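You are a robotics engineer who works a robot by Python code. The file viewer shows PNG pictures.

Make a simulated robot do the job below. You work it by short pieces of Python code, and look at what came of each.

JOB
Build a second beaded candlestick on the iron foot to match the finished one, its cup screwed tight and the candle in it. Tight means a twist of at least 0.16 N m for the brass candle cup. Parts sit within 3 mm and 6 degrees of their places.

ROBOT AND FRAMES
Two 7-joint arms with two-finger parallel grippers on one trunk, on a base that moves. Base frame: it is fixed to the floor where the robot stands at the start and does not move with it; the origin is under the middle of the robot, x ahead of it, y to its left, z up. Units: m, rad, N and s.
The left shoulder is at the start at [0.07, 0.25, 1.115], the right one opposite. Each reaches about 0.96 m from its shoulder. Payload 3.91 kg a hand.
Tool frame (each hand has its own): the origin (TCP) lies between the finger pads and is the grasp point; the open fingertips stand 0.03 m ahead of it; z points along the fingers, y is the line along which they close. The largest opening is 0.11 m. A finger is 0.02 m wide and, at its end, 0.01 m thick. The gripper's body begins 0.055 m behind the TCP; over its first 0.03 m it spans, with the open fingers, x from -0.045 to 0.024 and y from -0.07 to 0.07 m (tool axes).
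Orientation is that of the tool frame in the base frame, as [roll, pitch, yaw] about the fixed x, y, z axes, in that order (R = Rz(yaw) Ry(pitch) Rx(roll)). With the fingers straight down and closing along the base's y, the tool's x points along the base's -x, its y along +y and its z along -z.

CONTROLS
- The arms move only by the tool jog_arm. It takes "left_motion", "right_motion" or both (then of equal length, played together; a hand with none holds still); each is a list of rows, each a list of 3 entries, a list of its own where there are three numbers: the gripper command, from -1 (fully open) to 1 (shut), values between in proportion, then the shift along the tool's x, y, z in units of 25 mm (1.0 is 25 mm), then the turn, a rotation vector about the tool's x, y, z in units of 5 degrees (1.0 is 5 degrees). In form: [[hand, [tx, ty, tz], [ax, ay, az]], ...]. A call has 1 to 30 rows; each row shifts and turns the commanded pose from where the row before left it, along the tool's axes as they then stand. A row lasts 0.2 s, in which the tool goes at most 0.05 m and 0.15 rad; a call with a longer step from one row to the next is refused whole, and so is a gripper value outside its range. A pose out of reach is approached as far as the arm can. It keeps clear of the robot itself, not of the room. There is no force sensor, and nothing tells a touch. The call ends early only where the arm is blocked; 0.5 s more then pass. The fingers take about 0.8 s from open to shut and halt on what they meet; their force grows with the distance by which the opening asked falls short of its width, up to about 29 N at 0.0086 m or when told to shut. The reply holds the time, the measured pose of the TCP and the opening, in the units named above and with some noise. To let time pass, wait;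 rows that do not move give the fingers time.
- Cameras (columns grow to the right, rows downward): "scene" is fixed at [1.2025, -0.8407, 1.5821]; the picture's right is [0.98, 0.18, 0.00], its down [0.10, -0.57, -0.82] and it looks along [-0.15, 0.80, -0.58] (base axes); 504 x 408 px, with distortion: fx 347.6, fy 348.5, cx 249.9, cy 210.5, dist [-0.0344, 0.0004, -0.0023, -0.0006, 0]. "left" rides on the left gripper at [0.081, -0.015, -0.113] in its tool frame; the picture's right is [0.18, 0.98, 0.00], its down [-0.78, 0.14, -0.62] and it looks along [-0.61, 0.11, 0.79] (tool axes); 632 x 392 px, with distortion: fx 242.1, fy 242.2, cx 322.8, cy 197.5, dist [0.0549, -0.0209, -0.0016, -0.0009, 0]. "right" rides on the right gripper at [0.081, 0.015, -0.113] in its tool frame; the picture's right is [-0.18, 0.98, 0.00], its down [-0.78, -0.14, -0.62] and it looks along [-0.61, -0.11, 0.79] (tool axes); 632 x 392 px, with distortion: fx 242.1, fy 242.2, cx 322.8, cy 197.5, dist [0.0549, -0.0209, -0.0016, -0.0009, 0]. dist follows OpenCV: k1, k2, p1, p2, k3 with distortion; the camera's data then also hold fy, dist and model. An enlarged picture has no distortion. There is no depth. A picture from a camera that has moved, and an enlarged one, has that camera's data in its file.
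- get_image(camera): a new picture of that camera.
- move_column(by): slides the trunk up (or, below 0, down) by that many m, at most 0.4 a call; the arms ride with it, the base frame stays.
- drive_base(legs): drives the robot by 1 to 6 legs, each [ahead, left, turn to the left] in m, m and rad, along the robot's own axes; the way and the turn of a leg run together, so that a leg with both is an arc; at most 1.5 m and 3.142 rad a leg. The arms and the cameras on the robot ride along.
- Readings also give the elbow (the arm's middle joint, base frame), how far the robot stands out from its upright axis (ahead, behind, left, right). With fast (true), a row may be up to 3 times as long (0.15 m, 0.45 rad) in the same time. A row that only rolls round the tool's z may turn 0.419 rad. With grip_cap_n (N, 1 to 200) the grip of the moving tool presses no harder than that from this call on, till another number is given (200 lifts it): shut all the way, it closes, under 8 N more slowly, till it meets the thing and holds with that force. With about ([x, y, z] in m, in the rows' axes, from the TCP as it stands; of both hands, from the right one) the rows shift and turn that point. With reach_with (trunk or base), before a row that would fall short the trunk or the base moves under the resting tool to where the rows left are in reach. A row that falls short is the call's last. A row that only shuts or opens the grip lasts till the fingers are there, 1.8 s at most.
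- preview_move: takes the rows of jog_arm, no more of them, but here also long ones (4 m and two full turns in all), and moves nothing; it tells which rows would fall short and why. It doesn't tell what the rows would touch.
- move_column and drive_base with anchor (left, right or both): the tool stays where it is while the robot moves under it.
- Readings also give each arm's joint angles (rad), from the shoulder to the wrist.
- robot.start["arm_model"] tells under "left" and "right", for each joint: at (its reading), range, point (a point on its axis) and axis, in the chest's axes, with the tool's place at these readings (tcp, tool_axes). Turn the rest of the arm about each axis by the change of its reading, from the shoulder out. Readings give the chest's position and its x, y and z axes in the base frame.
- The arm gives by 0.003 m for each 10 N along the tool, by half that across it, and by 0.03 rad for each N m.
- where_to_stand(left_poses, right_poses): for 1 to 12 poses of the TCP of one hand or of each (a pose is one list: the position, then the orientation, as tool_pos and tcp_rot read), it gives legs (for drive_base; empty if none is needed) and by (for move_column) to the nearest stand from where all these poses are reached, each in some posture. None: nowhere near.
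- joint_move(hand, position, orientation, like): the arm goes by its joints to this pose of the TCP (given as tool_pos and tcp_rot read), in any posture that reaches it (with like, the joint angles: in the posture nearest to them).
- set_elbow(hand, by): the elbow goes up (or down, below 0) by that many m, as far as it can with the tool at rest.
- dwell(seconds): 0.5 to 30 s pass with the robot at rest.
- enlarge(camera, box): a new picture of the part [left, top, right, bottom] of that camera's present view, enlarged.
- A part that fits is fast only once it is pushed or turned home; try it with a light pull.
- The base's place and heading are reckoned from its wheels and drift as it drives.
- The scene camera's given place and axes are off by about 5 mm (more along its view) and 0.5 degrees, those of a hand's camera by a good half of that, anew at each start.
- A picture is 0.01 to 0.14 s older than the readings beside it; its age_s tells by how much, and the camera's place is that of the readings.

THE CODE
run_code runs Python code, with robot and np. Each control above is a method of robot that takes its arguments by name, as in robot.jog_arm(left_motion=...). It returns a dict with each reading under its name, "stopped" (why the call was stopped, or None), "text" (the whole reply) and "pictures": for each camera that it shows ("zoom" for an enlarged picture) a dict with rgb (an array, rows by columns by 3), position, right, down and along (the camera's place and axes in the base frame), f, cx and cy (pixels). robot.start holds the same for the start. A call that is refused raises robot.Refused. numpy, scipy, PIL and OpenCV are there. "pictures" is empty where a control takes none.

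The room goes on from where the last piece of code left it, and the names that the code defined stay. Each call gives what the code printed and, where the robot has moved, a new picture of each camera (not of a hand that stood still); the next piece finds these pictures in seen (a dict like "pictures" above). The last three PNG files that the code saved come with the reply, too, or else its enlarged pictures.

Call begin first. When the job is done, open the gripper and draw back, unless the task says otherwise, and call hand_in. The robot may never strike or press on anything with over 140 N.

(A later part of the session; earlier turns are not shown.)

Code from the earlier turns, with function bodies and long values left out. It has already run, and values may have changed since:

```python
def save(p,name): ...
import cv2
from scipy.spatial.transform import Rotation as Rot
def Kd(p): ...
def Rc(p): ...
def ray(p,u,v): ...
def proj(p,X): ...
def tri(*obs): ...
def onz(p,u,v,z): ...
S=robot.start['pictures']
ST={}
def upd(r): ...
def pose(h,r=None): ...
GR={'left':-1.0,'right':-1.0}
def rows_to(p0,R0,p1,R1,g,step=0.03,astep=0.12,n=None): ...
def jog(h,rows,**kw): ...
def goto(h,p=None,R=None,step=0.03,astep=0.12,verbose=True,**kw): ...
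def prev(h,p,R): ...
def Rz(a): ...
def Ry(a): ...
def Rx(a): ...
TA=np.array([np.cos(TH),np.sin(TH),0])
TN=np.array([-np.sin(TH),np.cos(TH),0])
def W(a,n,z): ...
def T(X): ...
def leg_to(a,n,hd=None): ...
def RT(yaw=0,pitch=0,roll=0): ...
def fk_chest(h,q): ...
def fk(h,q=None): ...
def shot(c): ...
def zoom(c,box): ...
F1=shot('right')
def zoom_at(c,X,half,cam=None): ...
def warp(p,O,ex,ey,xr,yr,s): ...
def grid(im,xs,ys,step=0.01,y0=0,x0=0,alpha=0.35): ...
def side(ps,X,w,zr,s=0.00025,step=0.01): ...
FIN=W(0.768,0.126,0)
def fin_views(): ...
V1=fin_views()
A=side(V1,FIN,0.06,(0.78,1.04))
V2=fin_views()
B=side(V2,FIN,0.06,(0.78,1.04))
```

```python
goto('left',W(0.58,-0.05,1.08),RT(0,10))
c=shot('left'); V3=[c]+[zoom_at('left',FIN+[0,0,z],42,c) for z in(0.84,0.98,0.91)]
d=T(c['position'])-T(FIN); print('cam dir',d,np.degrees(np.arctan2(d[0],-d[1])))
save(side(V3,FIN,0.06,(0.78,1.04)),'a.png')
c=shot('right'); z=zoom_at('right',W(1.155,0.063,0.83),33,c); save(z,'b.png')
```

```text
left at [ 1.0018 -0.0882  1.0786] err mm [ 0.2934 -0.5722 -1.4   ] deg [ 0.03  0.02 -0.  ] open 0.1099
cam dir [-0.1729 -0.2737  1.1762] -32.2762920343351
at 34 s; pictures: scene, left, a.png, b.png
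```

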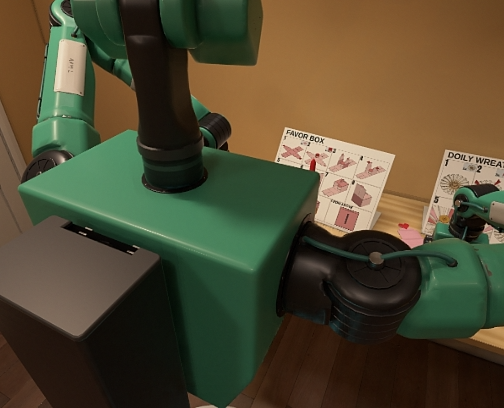

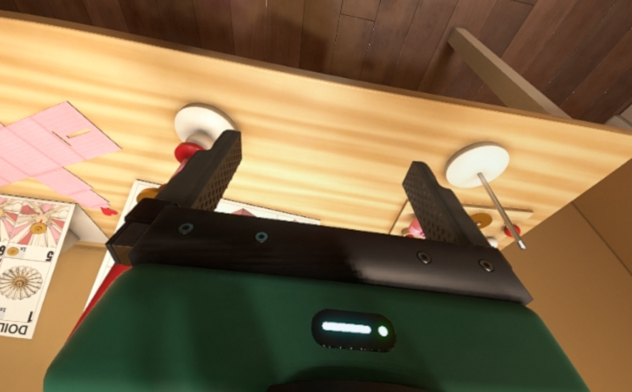

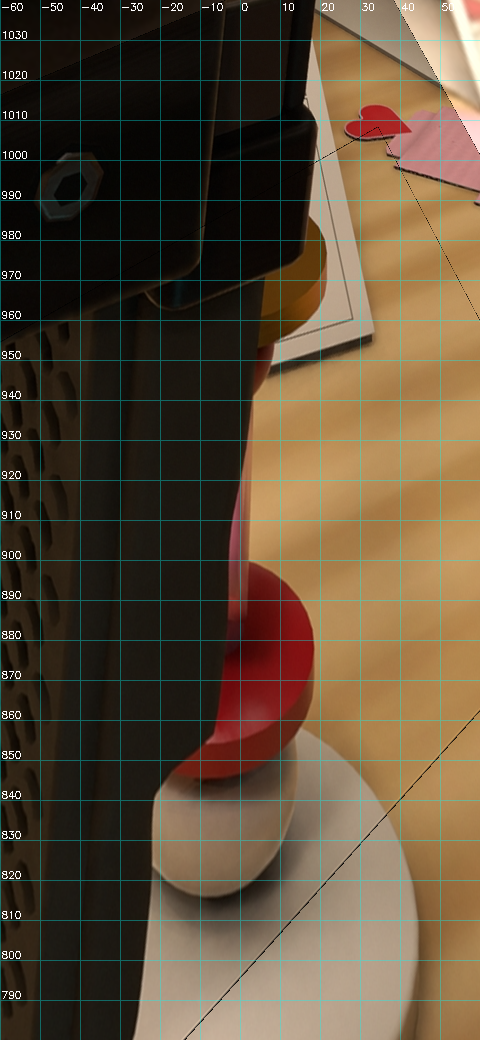

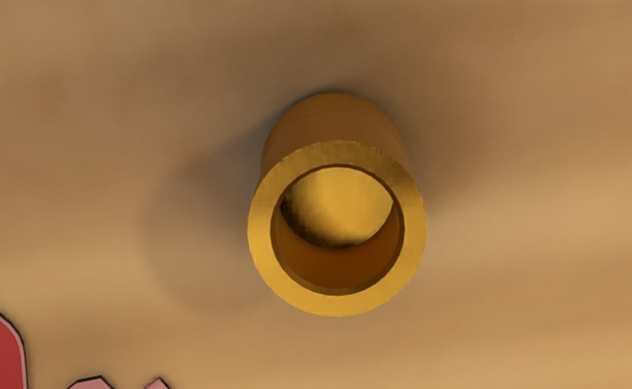

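```python
goto('left',W(0.63,-0.05,1.08),RT(-35,20))
c=shot('left'); V3=[c]+[zoom_at('left',FIN+[0,0,z],42,c) for z in(0.84,0.98,0.91)]
d=T(c['position'])-T(FIN); print('cam dir',d,np.degrees(np.arctan2(d[0],-d[1])))
save(side(V3,FIN,0.06,(0.78,1.04)),'a.png')
for h,c in(('left',c),('right',shot('right'))):
    print(h,c['tR'].T@(c['position']-c['tp']),'\n',c['tR'].T@Rc(c))
```

```text
left at [ 1.0485 -0.0998  1.0815] err mm [-1.414   0.3468  1.5   ] deg [0.1  0.01 0.02] open 0.1099
cam dir [-0.1923 -0.2785  1.1597] -34.62047586276027
left [ 0.0805 -0.0154 -0.1127] 
 [[ 0.1772 -0.7772 -0.6038]
 [ 0.9841  0.1393  0.1097]
 [-0.0012 -0.6137  0.7897]]
right [ 0.0801  0.0155 -0.112 ] 
 [[-0.1785 -0.7754 -0.6058]
 [ 0.984  -0.1401 -0.1106]
 [ 0.0009 -0.6157  0.788 ]]
at 37 s; pictures: scene, left, a.png
```

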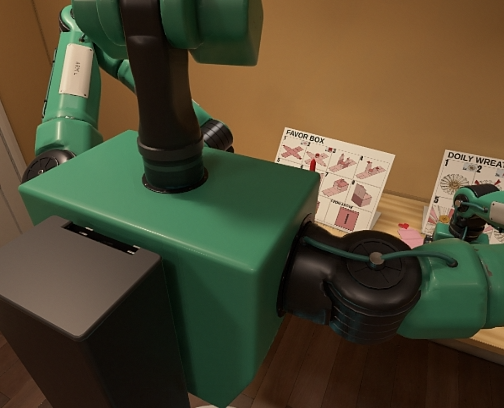

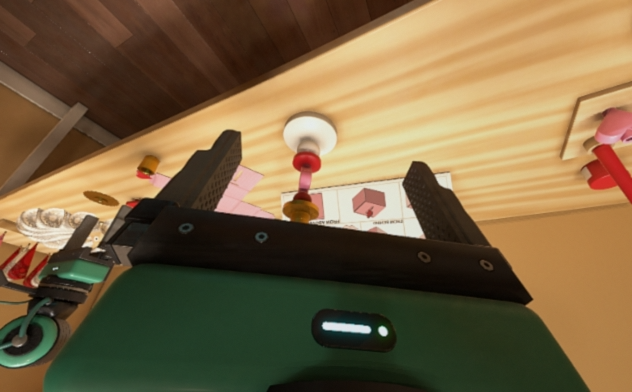

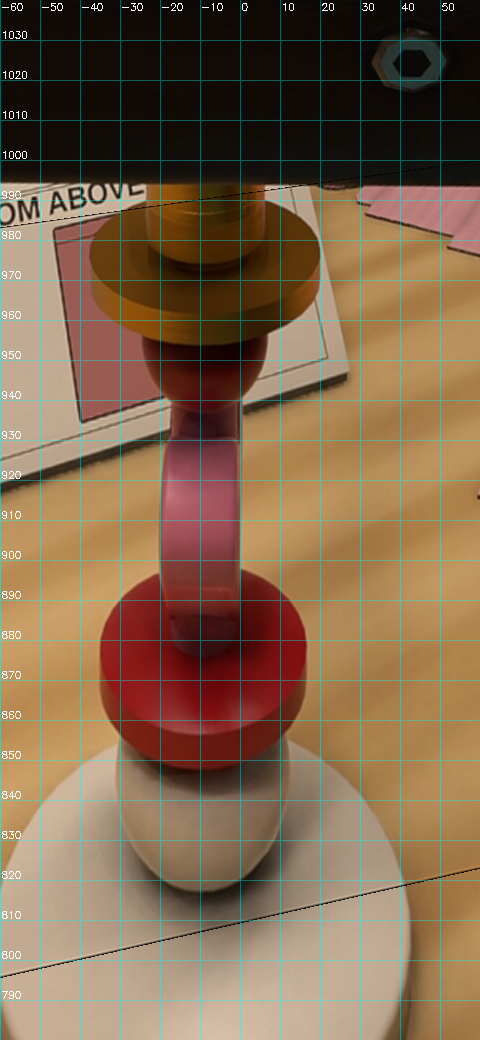

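```python
goto('left',W(0.45,-0.05,1.2),RT(0,0))
CUP=W(1.156,0.064,0.845)
def view_pose(h,X,R,d):
    # put point X at tool coords d
    return np.array(X)-R@np.array(d)
CV=[]
plan=[(RT(0,0),(0,0,0.12)),(RT(45,0),(0.02,0.0,0.08)),(RT(90,0),(0,0.02,0.08)),(RT(45,25),(0.05,-0.04,0.12)),(RT(0,25),(0.0,0.0,0.08)),(RT(-45,0),(0.05,0.06,0.10)),(RT(-90,0),(0,0,0.08)),(RT(-45,-15),(0.03,-0.03,0.15)),(RT(0,0),(0,0,0.06))]
for R,d in plan:
    goto('right',view_pose('right',CUP,R,d),R)
    c=shot('right'); z=zoom_at('right',CUP,40,c); CV.append((c,z))
def mont(ims,n,s=1.0):
    ims=[cv2.resize(i,None,fx=s,fy=s,interpolation=cv2.INTER_AREA) for i in ims]
    H=max(i.shape[0] for i in ims);Wd=max(i.shape[1] for i in ims)
    o=np.zeros((H*((len(ims)+n-1)//n),Wd*n,3),np.uint8)
    for k,i in enumerate(ims): o[k//n*H:k//n*H+i.shape[0],k%n*Wd:k%n*Wd+i.shape[1]]=i
    return o
save(mont([z['rgb'] for c,z in CV],3,0.7),'a.png')
```

```text
left at [ 0.877  -0.0554  1.2003] err mm [ 1.3526 -0.3216  0.3   ] deg [-0.3  -0.02 -0.12] open 0.1099
right at [ 1.5864 -0.1229  0.9651] err mm [-1.303  -1.4222  0.1   ] deg [-0.22 -0.16 -0.01] open 0.1098
right at [ 1.5828 -0.1106  0.9419] err mm [ 5.2478 -6.3547 16.9   ] deg [ -0.05   0.27 -16.42] open 0.1098
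right at [ 1.579  -0.111   0.9424] err mm [-13.7106  -8.8851  17.4   ] deg [  0.15  -0.24 -60.79] open 0.1098
right at [ 1.5773 -0.1154  0.9457] err mm [ 21.3221  31.0311 -29.1878] deg [-20.45  -9.07 -14.65] open 0.1098
right at [ 1.5785 -0.1547  0.9162] err mm [-0.7378 -0.4896 -1.3046] deg [ 0.26  0.18 -0.01] open 0.1098
right at [ 1.663  -0.1464  0.9463] err mm [1.7632 1.3987 1.3   ] deg [-0.19  0.02 -0.16] open 0.1098
right at [ 1.5867 -0.1218  0.9243] err mm [-1.003  -0.3222 -0.7   ] deg [-0.13 -0.14  0.26] open 0.1098
right at [ 1.6304 -0.0623  0.9828] err mm [-0.4958 -1.0825  0.6757] deg [0.11 0.41 0.05] open 0.1098
right at [ 1.5879 -0.1212  0.9041] err mm [ 0.197   0.2778 -0.9   ] deg [ 0.25 -0.4  -0.12] open 0.1098
at 52 s; pictures: scene, right, left, a.png
```

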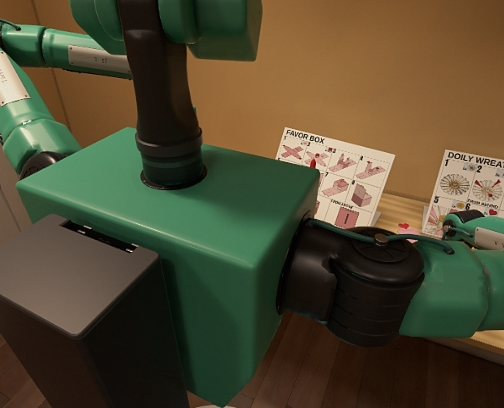

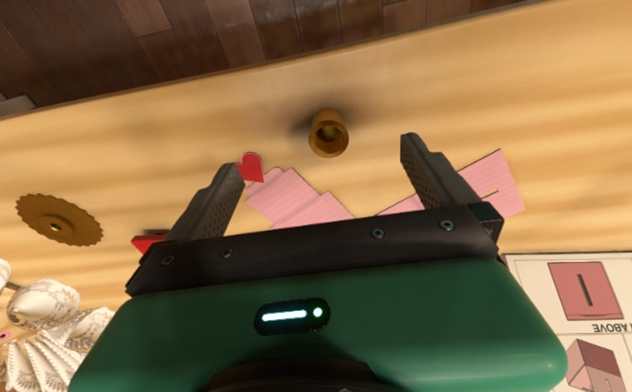

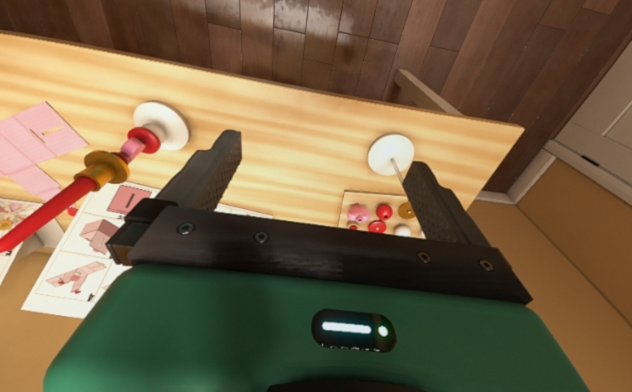

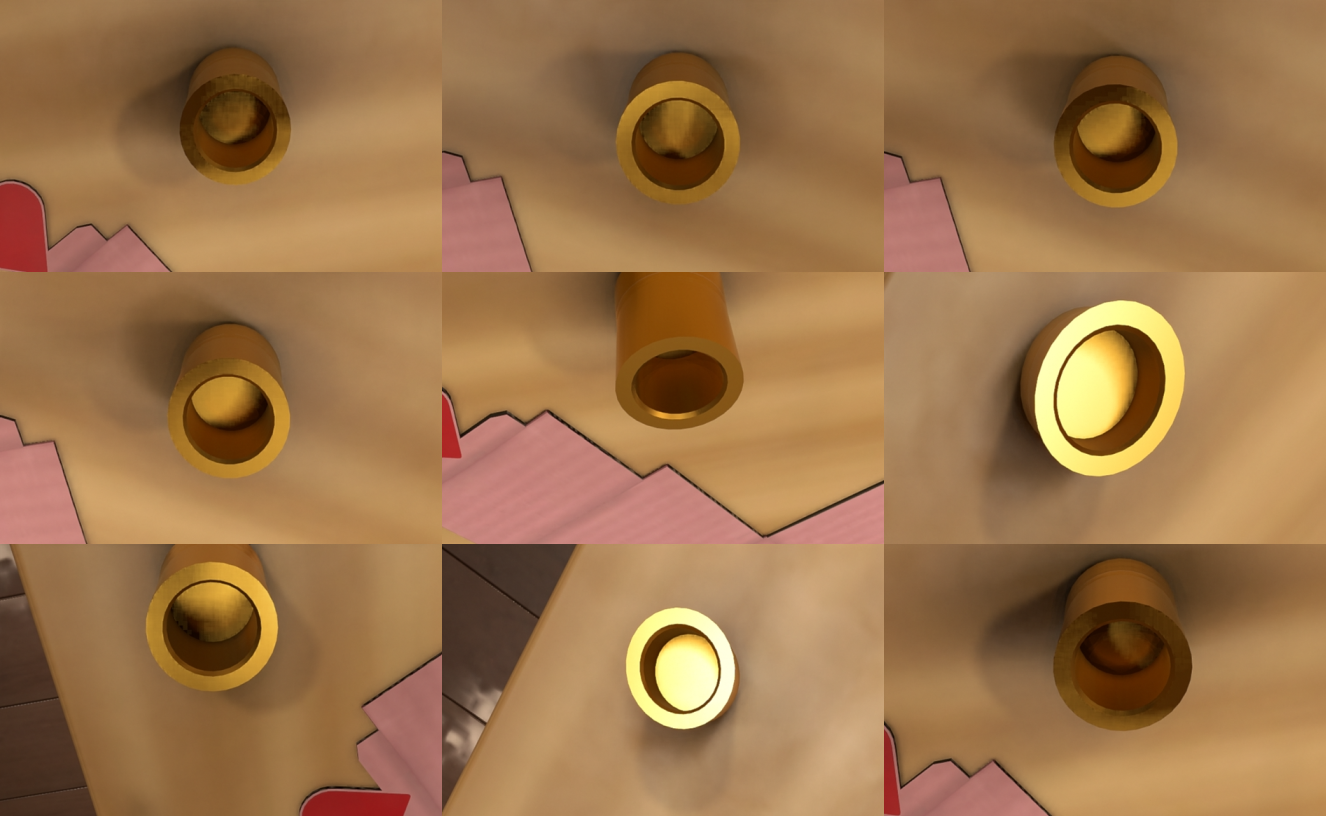

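```python
from scipy.optimize import least_squares
CAL={'left':np.zeros(6),'right':np.zeros(6)}
MNT={'left':np.array([0.081,-0.015,-0.113]),'right':np.array([0.081,0.015,-0.113])}
def cal(p,x=None):
    h=p['hand']; x=CAL[h] if x is None else x
    q=dict(p); R0=p.get('R0',Rc(p)); P0=p.get('P0',np.array(p['position']))
    q['R0']=R0;q['P0']=P0
    R=R0@Rot.from_rotvec(x[3:]).as_matrix()
    q['position']=P0+R0@x[:3]; q['right'],q['down'],q['along']=R.T
    return q
cc=[(235,129),(236,142.5),(232,146),(229,146),(237.5,110.5),(226,116),(212,82),(238.5,124),(238.5,121)]
cc=[((u+.5)/0.7-.5,(v+.5)/0.7-.5) for u,v in cc]
ang=np.linspace(0,2*np.pi,72,endpoint=False); CIRC=np.c_[np.cos(ang),np.sin(ang),0*ang]
def bbc(p,X,r):
    uv=proj(p,X+r*CIRC); return (uv.max(0)+uv.min(0))/2
def res(x):
    o=[(bbc(cal(z,x[:6]),x[6:9],0.0155)-uv)/z['f']/0.002 for (c,z),uv in zip(CV,cc)]
    return np.r_[np.ravel(o),x[:3]/0.003,x[3:6]/0.006]
s=least_squares(res,np.r_[np.zeros(6),CUP]); print(s.x[:3]*1000,np.degrees(s.x[3:6]),T(s.x[6:]),s.fun.round(1))
cov=np.linalg.inv(s.jac.T@s.jac); print(np.sqrt(np.diag(cov))*1000)
xr0=s.x[:6]
ims=[]
for c,z in CV:
    im,xs,ys=warp(cal(c,xr0),W(0,0,0.81),TA,TN,(0.9,1.4),(-0.02,0.33),0.001); ims.append(im)
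save(mont(ims,3),'a.png')
```

```text
[ 2.6206  2.666  -6.8543] [ 0.1951  0.3702 -0.0748] [1.148  0.0674 0.8363] [ 0.9  1.6 -2.4  0.7 -0.2 -0.3  1.6 -1.1 -1.3 -1.1 -0.5 -0.9  0.   1.4  0.8 -1.1  1.5  0.9  0.9  0.9 -2.3  0.6  1.1 -0.2]
[1.0055 1.3278 1.2939 4.5844 4.3214 3.7144 0.2543 0.2621 0.9931]
at 52 s; pictures: a.png
```

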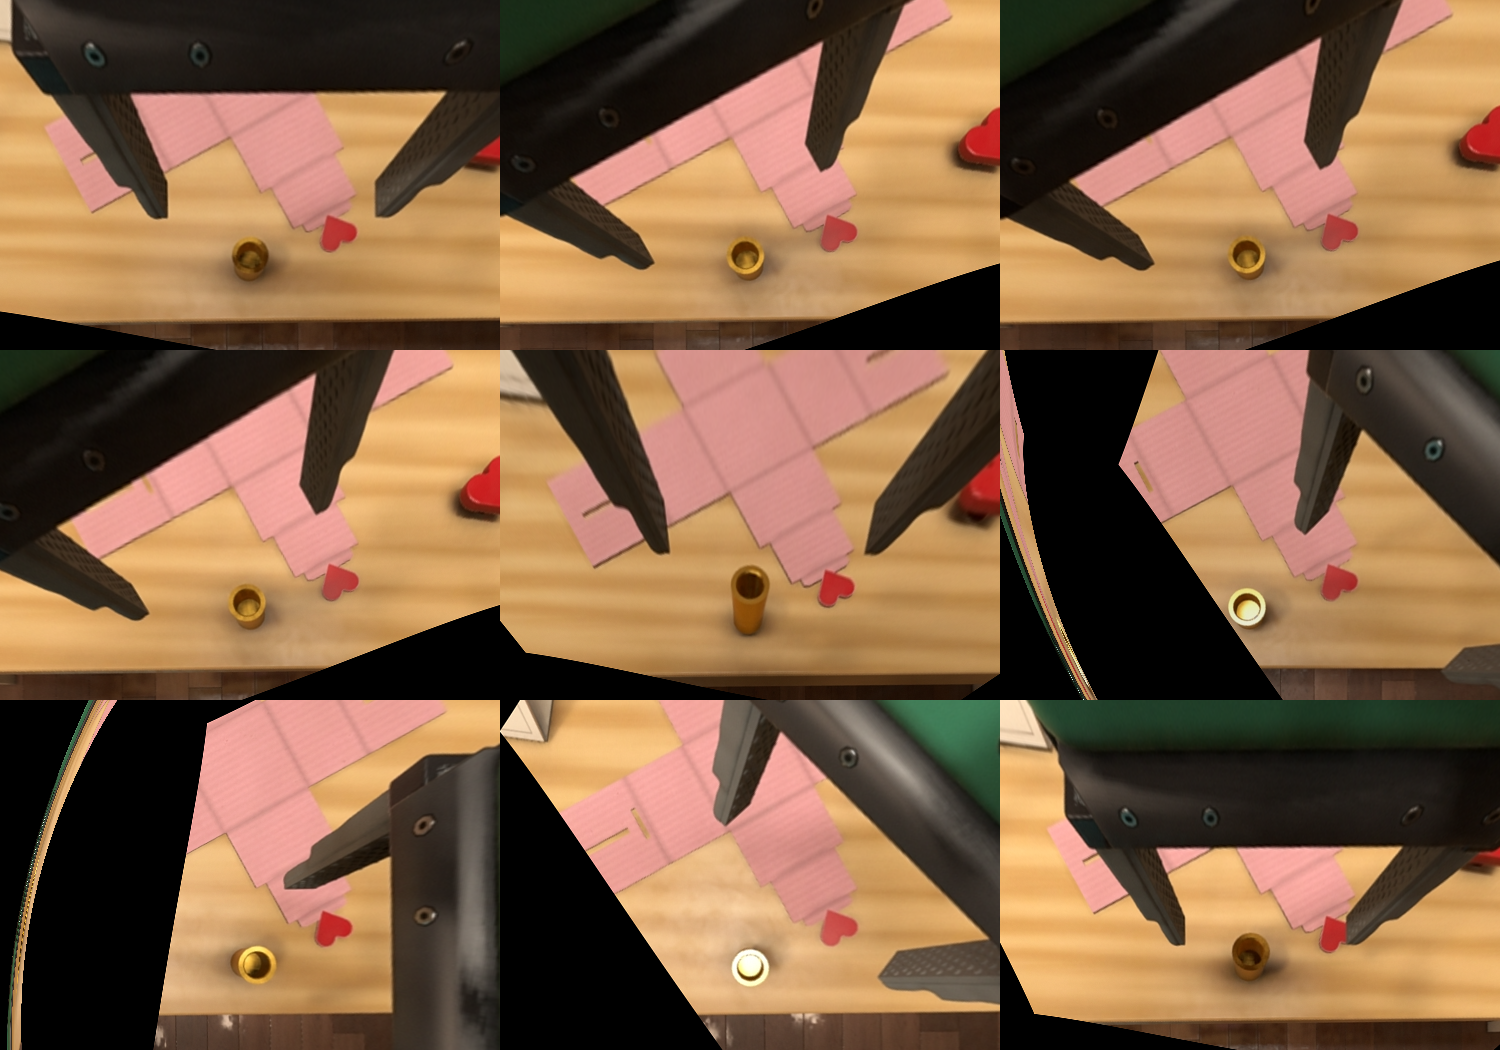

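```python
ims=[]
for c,z in CV:
    im,xs,ys=warp(cal(c,xr0),W(0,0,0.801),TA,TN,(0.9,1.4),(-0.02,0.33),0.001); ims.append(im)
save(mont(ims,3),'a.png')
im,xs,ys=warp(cal(CV[4][0],xr0),W(0,0,0.801),TA,TN,(0.9,1.4),(-0.02,0.33),0.0005)
save(grid(im,xs,ys,0.02),'b.png')
```

```text
at 52 s; pictures: a.png, b.png
```

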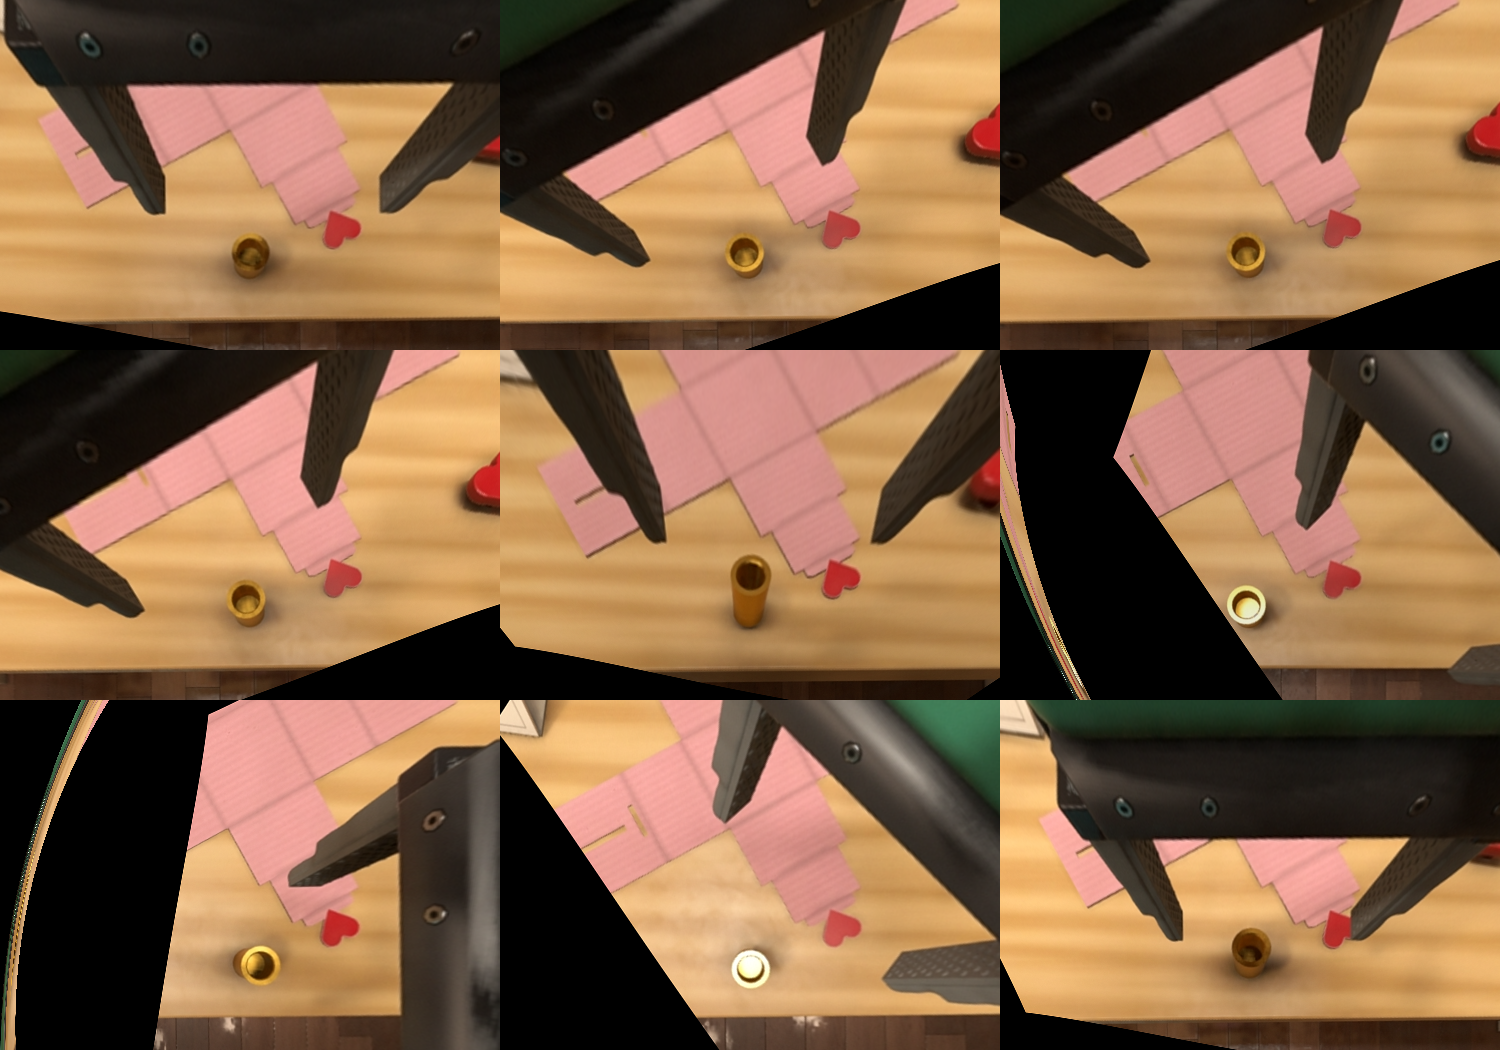

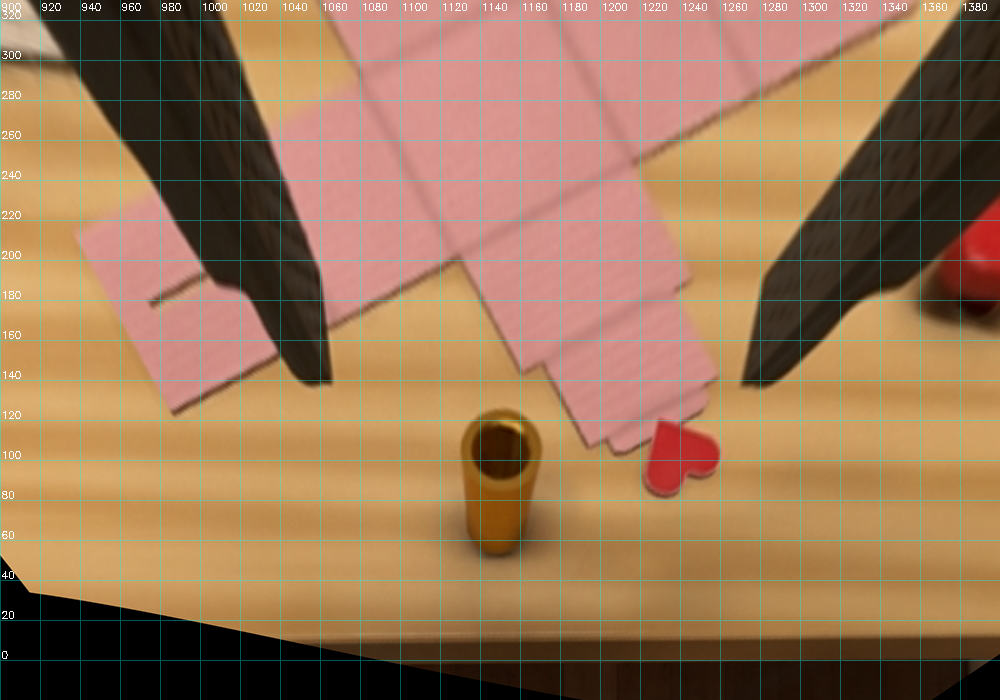

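```python
CAL['right']=xr0.copy()
CUP=s.x[6:9].copy()
def gval(w): return float(np.clip(1-w/0.055,-1,1))
def grip(h,w,cap=None,n=1):
    GR[h]=gval(w); kw={} if cap is None else {'grip_cap_n':cap}
    r=jog(h,[[GR[h],[0,0,0],[0,0,0]]]*n,**kw); print(h,'opening',ST[h+'_opening']); return r
goto('right',[CUP[0],CUP[1],0.90],RT(0,0))
grip('right',0.055)
goto('right',[CUP[0],CUP[1],0.842],RT(0,0),step=0.015)
def toolpts(p,pts): return np.array([p['tp']+p['tR']@np.array(q) for q in pts])
def mark(p,Xs,col=(0,255,0),im=None):
    im=p['rgb'].copy() if im is None else im
    for u,v in proj(p,Xs):
        if np.isfinite(u) and abs(u)<5000 and abs(v)<5000: cv2.circle(im,(int(round(u*16)),int(round(v*16))),16,col,-1,cv2.LINE_AA,4)
    return im
z=cal(zoom('right',[240,110,420,230])); w=ST['right_opening']/2
im=mark(z,CUP+0.0155*CIRC); im=mark(z,toolpts(z,[(sx*0.01,sy*w,zz) for sx in(-1,1) for sy in(-1,1) for zz in(0.03,0.02,0.01,0)]),(255,0,0),im)
save(cv2.resize(im,None,fx=2,fy=2),'a.png')
```

```text
right at [ 1.5817 -0.1152  0.8987] err mm [ 0.9077  1.0246 -1.3   ] deg [-0.03  0.1  -0.24] open 0.1098
right opening 0.0553
right at [ 1.5811 -0.1171  0.8418] err mm [ 0.3077 -0.8754 -0.2   ] deg [-0.18 -0.23 -0.12] open 0.0553
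at 55 s; pictures: scene, right, a.png
```

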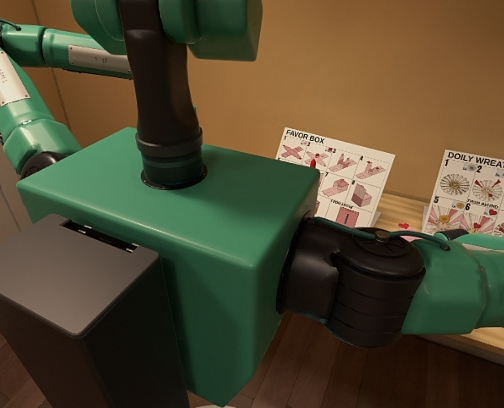

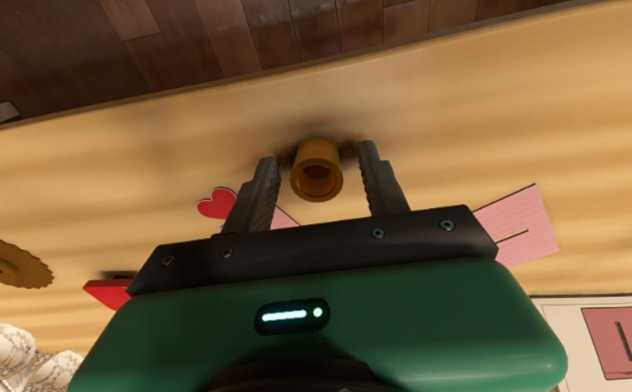

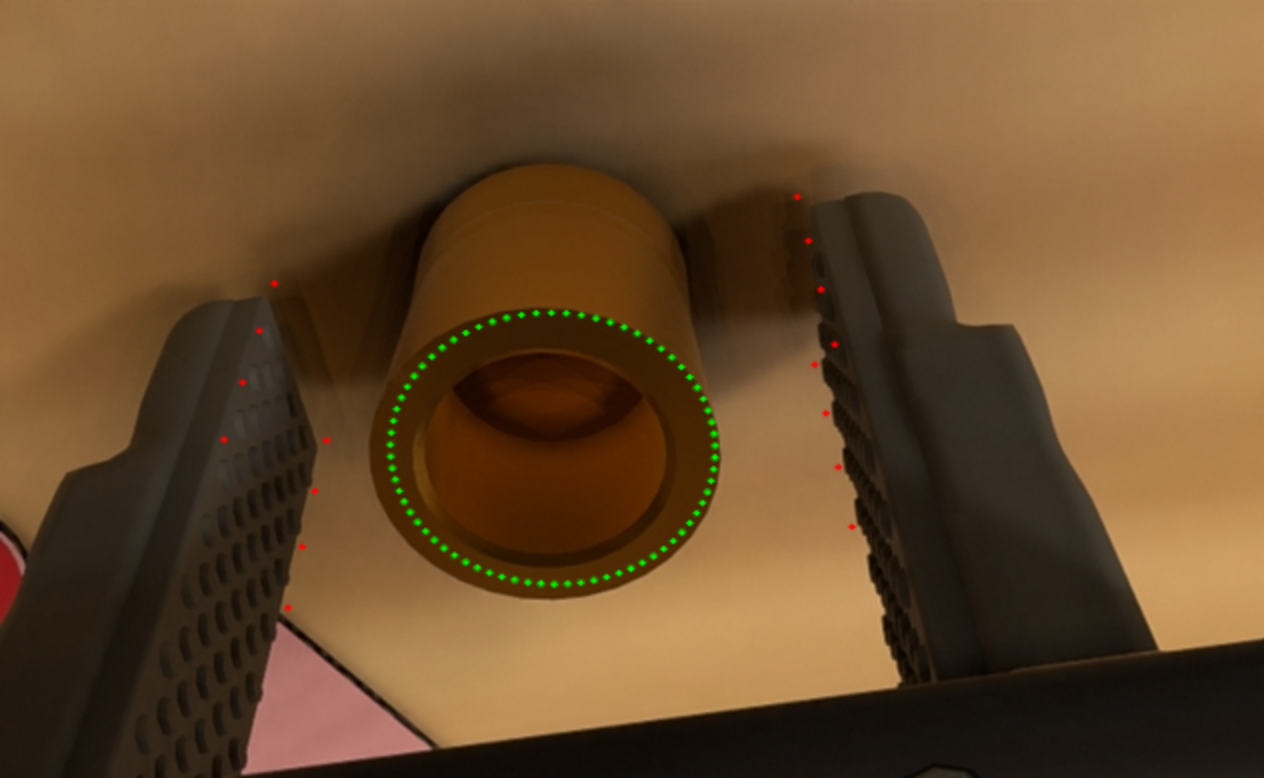

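```python
grip('right',0.0,cap=15)
p,R=pose('right'); print('cup rim in tool',R.T@(CUP-p)); 
goto('right',p+[0,0,0.04],R,step=0.01)
goto('right',W(1.10,0.0,1.0),RT(0,0))
```

```text
right opening 0.0323
cup rim in tool [-0.0014  0.0018  0.0074]
right at [ 1.5807 -0.1159  0.8828] err mm [-1.5  2.1 -0.9] deg [-0.06  0.01 -0.11] open 0.0324
right at [ 1.5158 -0.1701  0.9985] err mm [-1.6624 -0.682  -1.5   ] deg [-0.09 -0.13 -0.24] open 0.0324
at 60 s; pictures: scene, right
```

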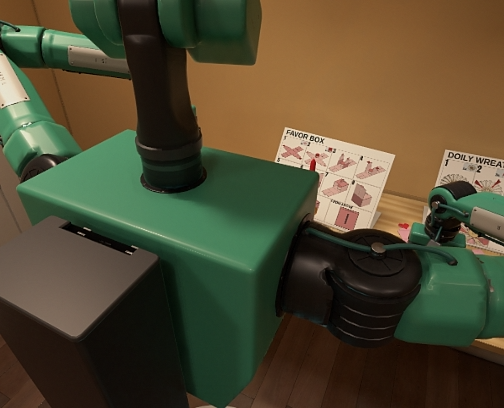

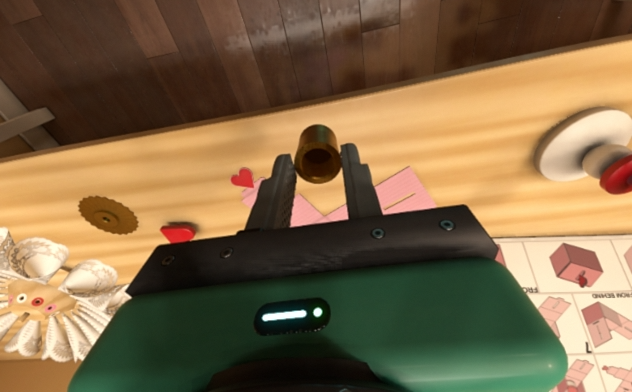

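```python
goto('right',W(1.05,-0.03,1.25),RT(0,0))
print(T(ST['right_elbow']),T(ST['left_elbow']),ST['right_joint angles'],ST['left_joint angles'])
r=upd(robot.drive_base(legs=[leg_to(0.12,-0.46)]))
r=upd(robot.drive_base(legs=[leg_to(0.12,-0.40)])); print(r['text'])
for h in('left','right'): print(h,T(pose(h)[0]))
P=[]
for i in range(12):
    r=upd(robot.get_image(camera='right')); P.append(np.r_[pose('right')[0],np.degrees(Rot.from_matrix(RT().T@pose('right')[1]).as_rotvec()),RT().T@(r['pictures']['right']['position']-pose('right')[0])])
print(np.array(P)); print(np.std(P,0))
```

```text
right at [ 1.465  -0.1874  1.2518] err mm [ 3.4564 -1.4566  1.8   ] deg [ 0.41 -0.01  0.28] open 0.0324
[ 1.3405 -0.2481  1.3458] [ 0.149  -0.2579  1.4423] [2.077, 1.176, -1.625, 2.122, -1.189, 1.81, -2.161] [-0.583, 2.131, 0.826, 2.253, -1.11, 1.403, -2.124]
time_s: 67.4
left_tool_pos: [0.2996, 0.164, 1.2]
left_tcp_rot: [-3.139, -0.003, -1.821]
left_opening: 0.1099
left_joint angles: [-0.581, 2.129, 0.826, 2.257, -1.11, 1.403, -2.122]
left_elbow: [-0.0458, 0.0346, 1.4451]
right_tool_pos: [0.8883, 0.0345, 1.2531]
right_tcp_rot: [3.139, 0.006, -1.813]
right_opening: 0.0324
right_joint angles: [2.079, 1.178, -1.623, 2.126, -1.187, 1.808, -2.161]
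right_elbow: [1.1159, -0.2483, 1.3464]
trunk travel left (down, up): [-0.699, 0.241]
robot x, y, heading: [0.467, -0.3109, 1.32]
stands out: [0.489, 0.29, 0.663, 0.685]
chest position: [0.4661, -0.3045, 1.2628]
chest axes: [[0.2486, 0.9686, -0.0023], [-0.9686, 0.2486, 0.0002], [0.0008, 0.0022, 1.0]]
left [-0.1626  0.0179  1.2   ]
right [0.4398 0.0399 1.2531]
[[ 0.8883  0.0345  1.2531 -0.1504 -0.343  -0.6232  0.0817  0.0155 -0.1098]
 [ 0.8883  0.0345  1.2531 -0.1504 -0.343  -0.6232  0.0817  0.0155 -0.1098]
 [ 0.8883  0.0345  1.2531 -0.1504 -0.343  -0.6232  0.0817  0.0155 -0.1098]
 [ 0.8883  0.0345  1.2531 -0.1504 -0.343  -0.6232  0.0817  0.0155 -0.1098]
 [ 0.8883  0.0345  1.2531 -0.1504 -0.343  -0.6232  0.0817  0.0155 -0.1098]
 [ 0.8883  0.0345  1.2531 -0.1504 -0.343  -0.6232  0.0817  0.0155 -0.1098]
 [ 0.8883  0.0345  1.2531 -0.1504 -0.343  -0.6232  0.0817  0.0155 -0.1098]
 [ 0.8883  0.0345  1.2531 -0.1504 -0.343  -0.6232  0.0817  0.0155 -0.1098]
 [ 0.8883  0.0345  1.2531 -0.1504 -0.343  -0.6232  0.0817  0.0155 -0.1098]
 [ 0.8883  0.0345  1.2531 -0.1504 -0.343  -0.6232  0.0817  0.0155 -0.1098]
 [ 0.8883  0.0345  1.2531 -0.1504 -0.343  -0.6232  0.0817  0.0155 -0.1098]
 [ 0.8883  0.0345  1.2531 -0.1504 -0.343  -0.6232  0.0817  0.0155 -0.1098]]
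[0. 0. 0. 0. 0. 0. 0. 0. 0.]
at 67 s; pictures: scene, right, left
```

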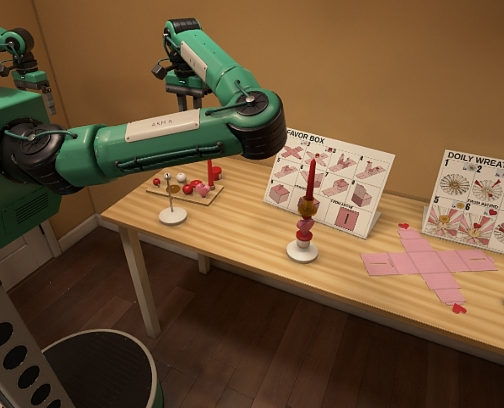

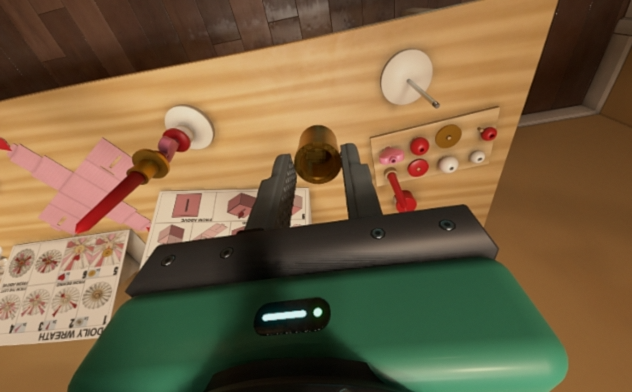

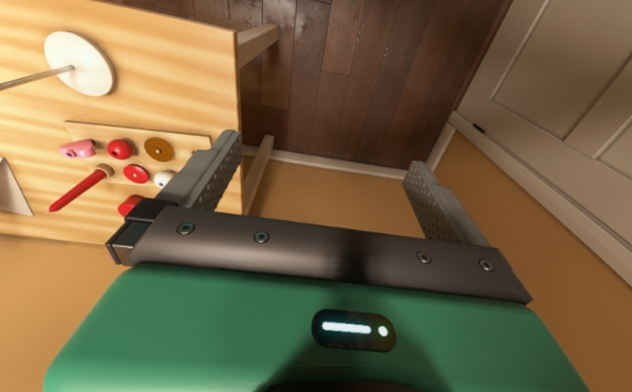

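```python
print(r.keys(), r['text'])
P=[]
for i in range(12):
    upd(robot.dwell(seconds=0.5)); c=robot.get_image(camera='right')['pictures']['right']
    p,R=pose('right')
    P.append(np.r_[p*1000,np.degrees(Rot.from_matrix(RT().T@R).as_rotvec()),c['position']*1000,np.degrees(Rot.from_matrix(RT().T@Rc(c)).as_rotvec()),fk('right')[0]*1000])
with np.printoptions(precision=2): print(np.array(P)); print(np.std(P,0))
```

```text
dict_keys(['stopped', 'text', 'taken', 'pictures']) taken
[[ 887.8    35.1  1252.3    -0.15   -0.23   -0.62  853.9   -39.6  1361.9   -28.23  -33.12   95.6   886.58   31.12 1253.34]
 [ 887.8    35.   1252.5    -0.15   -0.23   -0.62  853.9   -39.7  1362.    -28.25  -33.14   95.61  886.9    31.35 1253.69]
 [ 887.7    34.8  1252.5    -0.15   -0.23   -0.62  853.8   -39.9  1362.1   -28.26  -33.15   95.6   886.48   30.72 1253.57]
 [ 887.7    34.8  1252.6    -0.15   -0.23   -0.62  853.8   -40.   1362.1   -28.26  -33.15   95.6   886.48   30.72 1253.62]
 [ 887.7    34.8  1252.6    -0.15   -0.23   -0.62  853.8   -40.   1362.1   -28.26  -33.15   95.6   886.48   30.72 1253.62]
 [ 887.7    34.8  1252.6    -0.15   -0.23   -0.62  853.8   -40.   1362.1   -28.26  -33.15   95.6   886.48   30.72 1253.62]
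 [ 887.7    34.8  1252.6    -0.15   -0.23   -0.62  853.8   -40.   1362.1   -28.26  -33.15   95.6   886.48   30.72 1253.62]
 [ 887.7    34.8  1252.6    -0.15   -0.23   -0.62  853.8   -40.   1362.1   -28.27  -33.15   95.6   886.48   30.72 1253.62]
 [ 887.7    34.8  1252.6    -0.15   -0.23   -0.62  853.8   -40.   1362.1   -28.26  -33.15   95.6   886.48   30.72 1253.62]
 [ 887.7    34.8  1252.6    -0.15   -0.23   -0.62  853.8   -40.   1362.1   -28.26  -33.15   95.6   886.48   30.72 1253.62]
 [ 887.7    34.8  1252.6    -0.15   -0.23   -0.62  853.8   -40.   1362.1   -28.26  -33.15   95.6   886.48   30.72 1253.62]
 [ 887.7    34.8  1252.6    -0.15   -0.23   -0.62  853.8   -40.   1362.1   -28.26  -33.15   95.6   886.48   30.72 1253.62]]
[0.04 0.1  0.09 0.   0.   0.   0.04 0.13 0.06 0.01 0.01 0.   0.12 0.2  0.08]
at 73 s; pictures: scene
```

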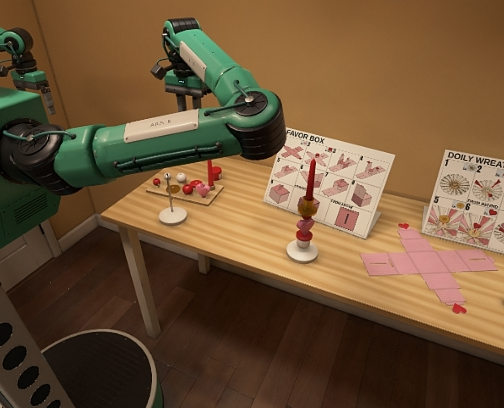

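```python
for c,z in CV: print(c['tR'].T@(c['position']-c['tp'])*1000, np.degrees(Rot.from_matrix(c['tR'].T@Rc(c)).as_rotvec()), (z['position']-c['position'])*1000)
for h in('left','right'):
    p,R=pose(h,robot.start); c=S[h]; print('start',h,R.T@(c['position']-p)*1000, np.degrees(Rot.from_matrix(R.T@Rc(c)).as_rotvec()))
for k in range(6):
    d=0.2 if k%2==0 else -0.2
    jog('right',[[GR['right'],[d,0,0],[0,0,0]]]); c0=shot('right'); upd(robot.dwell(seconds=1.5)); c=shot('right')
    print(T(c0['tp'])*1000,T(c['tp'])*1000,T(c['position'])*1000,c['tR'].T@(c['position']-c['tp'])*1000, np.degrees(Rot.from_matrix(c['tR'].T@Rc(c)).as_rotvec()))
```

```text
[  80.1583   14.2681 -112.512 ] [-27.6272 -33.0308  96.1285] [0. 0. 0.]
[  79.6697   16.6082 -111.3046] [-27.6993 -33.0007  96.0505] [0. 0. 0.]
[  80.3202   14.1403 -111.4859] [-27.769  -33.1388  96.0451] [0. 0. 0.]
[  80.0447   14.2465 -110.8645] [-27.5749 -33.0183  96.1664] [0. 0. 0.]
[  79.7427   15.952  -112.9596] [-27.5332 -33.0282  96.3367] [0. 0. 0.]
[  81.5241   14.6283 -110.8755] [-27.6284 -33.0913  96.2498] [0. 0. 0.]
[  82.6896   14.7525 -112.2722] [-27.6452 -33.2067  96.0249] [0. 0. 0.]
[  80.2882   15.4585 -112.2112] [-27.5598 -33.3304  96.0812] [0. 0. 0.]
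[  80.2088   14.6545 -111.567 ] [-27.4504 -33.1186  96.2193] [0. 0. 0.]
start left [  80.9034  -16.3149 -113.0095] [-31.6309 -26.4248  76.5035]
start right [  81.2462   15.3186 -112.2477] [-27.7671 -33.355   96.0843]
[ 440.5019   33.6652 1252.8   ] [ 440.3767   34.1493 1252.5   ] [ 425.0881  -45.7228 1363.9   ] [  79.255    16.4454 -111.6757] [-27.7585 -33.308   96.2678]
[ 440.2799   40.1151 1253.    ] [ 439.8927   40.0149 1253.5   ] [ 425.1482  -41.1625 1363.3   ] [  80.5725   15.9113 -110.0823] [-27.7733 -33.2044  96.1237]
[ 438.7593   33.2145 1251.9   ] [ 438.6591   33.6018 1251.7   ] [ 425.6507  -46.3004 1363.5   ] [  79.3082   14.1668 -112.0818] [-27.7725 -33.2645  96.0842]
[ 438.3804   41.0699 1251.9   ] [ 438.2118   40.923  1252.    ] [ 425.7358  -41.8369 1363.2   ] [  82.1739   13.6639 -111.4945] [-27.8196 -33.1779  96.0908]
[ 439.8142   34.7268 1252.7   ] [ 439.6173   35.089  1252.4   ] [ 425.457   -46.3504 1363.5   ] [  80.8357   15.3334 -111.3849] [-27.7156 -33.1984  96.1082]
[ 438.125   39.661 1251.6  ] [ 438.3186   39.7111 1251.7   ] [ 424.1584  -41.7284 1363.1   ] [  80.8345   15.3341 -111.6849] [-27.7722 -33.3964  96.1204]
at 86 s; pictures: scene
```

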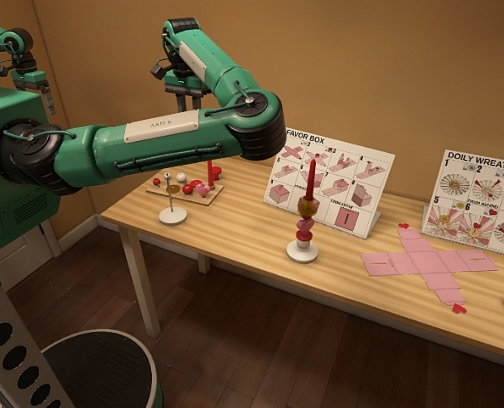

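```python
rpose=pose
MR={'right':Rot.from_rotvec(np.radians([-27.68,-33.18,96.13])).as_matrix()}
MP={'right':np.array([0.0806,0.0151,-0.1117])}
Mi=np.diag([1,-1,1.]); MR['left']=Mi@MR['right']@np.diag([-1,1,1.]); MP['left']=Mi@MP['right']
print(np.degrees(Rot.from_matrix(MR['left']).as_rotvec()))
def orth(M): u,s_,vt=np.linalg.svd(M); return u@vt
def cpose(h,c):
    R=orth(c.get('R0',Rc(c)))@MR[h].T; return c.get('P0',np.array(c['position']))-R@MP[h],R
def shot(c):
    p=dict(robot.get_image(camera=c)['pictures'][c])
    if c=='scene': return p
    p['hand']=c; p['tp'],p['tR']=cpose(c,p); return cal(p)
def zoom(c,box):
    p=dict(robot.enlarge(camera=c,box=[int(round(b)) for b in box])['pictures']['zoom'])
    if c=='scene': return p
    p['hand']=c; p['tp'],p['tR']=cpose(c,p); return cal(p)
def pose(h):
    c=shot(h); return c['tp'],c['tR']
def wait(t=0.5): return upd(robot.dwell(seconds=t))
def goto(h,p=None,R=None,step=0.03,astep=0.12,fine=0,verbose=True,**kw):
    p0,R0=pose(h)
    p=p0 if p is None else np.array(p,float); R=R0 if R is None else R
    r=jog(h,rows_to(p0,R0,p,R,GR[h],step,astep),**kw)
    p2,R2=pose(h)
    if r['stopped'] or np.linalg.norm(p2-p)>0.006 or Rot.from_matrix(R2@R.T).magnitude()>0.03:
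        print(r['text']); raise RuntimeError('fell short: %s'%((p2-p)*1000))
    for i in range(fine):
        wait(0.5); p2,R2=pose(h)
        if np.linalg.norm(p2-p)<0.0003 and Rot.from_matrix(R2@R.T).magnitude()<0.004: break
        jog(h,rows_to(p2,R2,p,R,GR[h],n=1)); p2,R2=pose(h)
    if verbose: print(h,'at T',T(p2),'err mm',((T(p2)-T(p))*1000).round(2),'deg',np.degrees(Rot.from_matrix(R2@R.T).as_rotvec()).round(2),'open',ST[h+'_opening'])
    return r
c=shot('right'); print('foot',T(onz(c,406,77,0.815)))
goto('right',W(0.44,0.10,0.90),RT(0,0))
goto('right',W(0.44,0.10,0.852),RT(0,0),step=0.012,fine=2)
z=zoom('right',[240,110,420,230]); save(z,'a.png')
```

```text
[-31.6483 -26.4022  76.5901]
foot [0.2669 0.1045 0.815 ]
right at T [0.4399 0.1002 0.9017] err mm [-0.09  0.19  1.73] deg [0.13 0.06 0.09] open 0.0324
right at T [0.4393 0.0999 0.8523] err mm [-0.71 -0.12  0.32] deg [ 0.16 -0.18 -0.42] open 0.0322
at 92 s; pictures: scene, right, a.png
```

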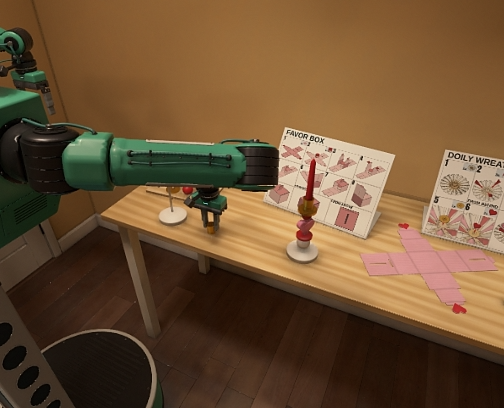

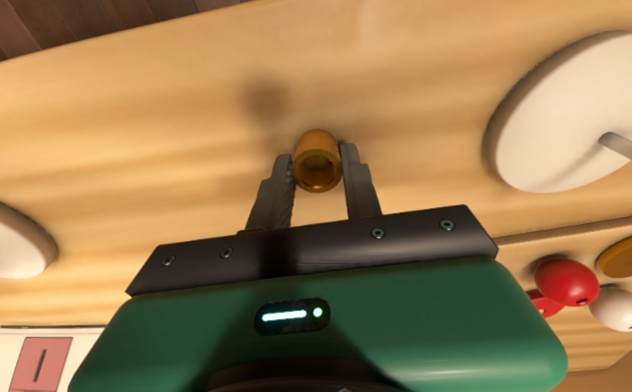

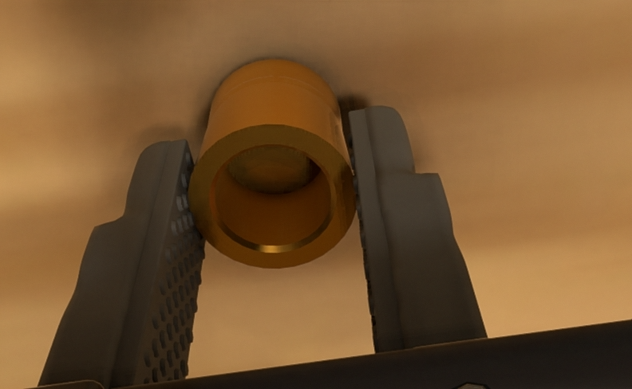

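```python
def circ_fit(p,c_uv,rad_px,r):
    o,w=ray(p,*c_uv); depth=r*p['f']/rad_px; return o+w*depth/(w@p['along'])
X=circ_fit(z,(273,196.5),84,0.0165); print('rim',T(X),'in tool',z['tR'].T@(X-z['tp']))
ims=[z['rgb']]
for dz in (0.004,0.008):
    p,R=pose('right'); goto('right',p+[0,0,dz],R); wait(0.5)
    ims.append(zoom('right',[240,110,420,230])['rgb'])
ims.append(zoom('scene',[175,200,245,250])['rgb'])
save(mont(ims,2),'a.png')
```

```text
rim [0.4387 0.0979 0.8379] in tool [0.0021 0.0006 0.0145]
right at T [0.4386 0.0996 0.853 ] err mm [-0.65 -0.25 -3.34] deg [0.03 0.13 0.1 ] open 0.0324
right at T [0.4397 0.1001 0.8612] err mm [ 0.86  0.63 -0.11] deg [-0.1  -0.03 -0.02] open 0.0324
at 94 s; pictures: scene, right, a.png
```

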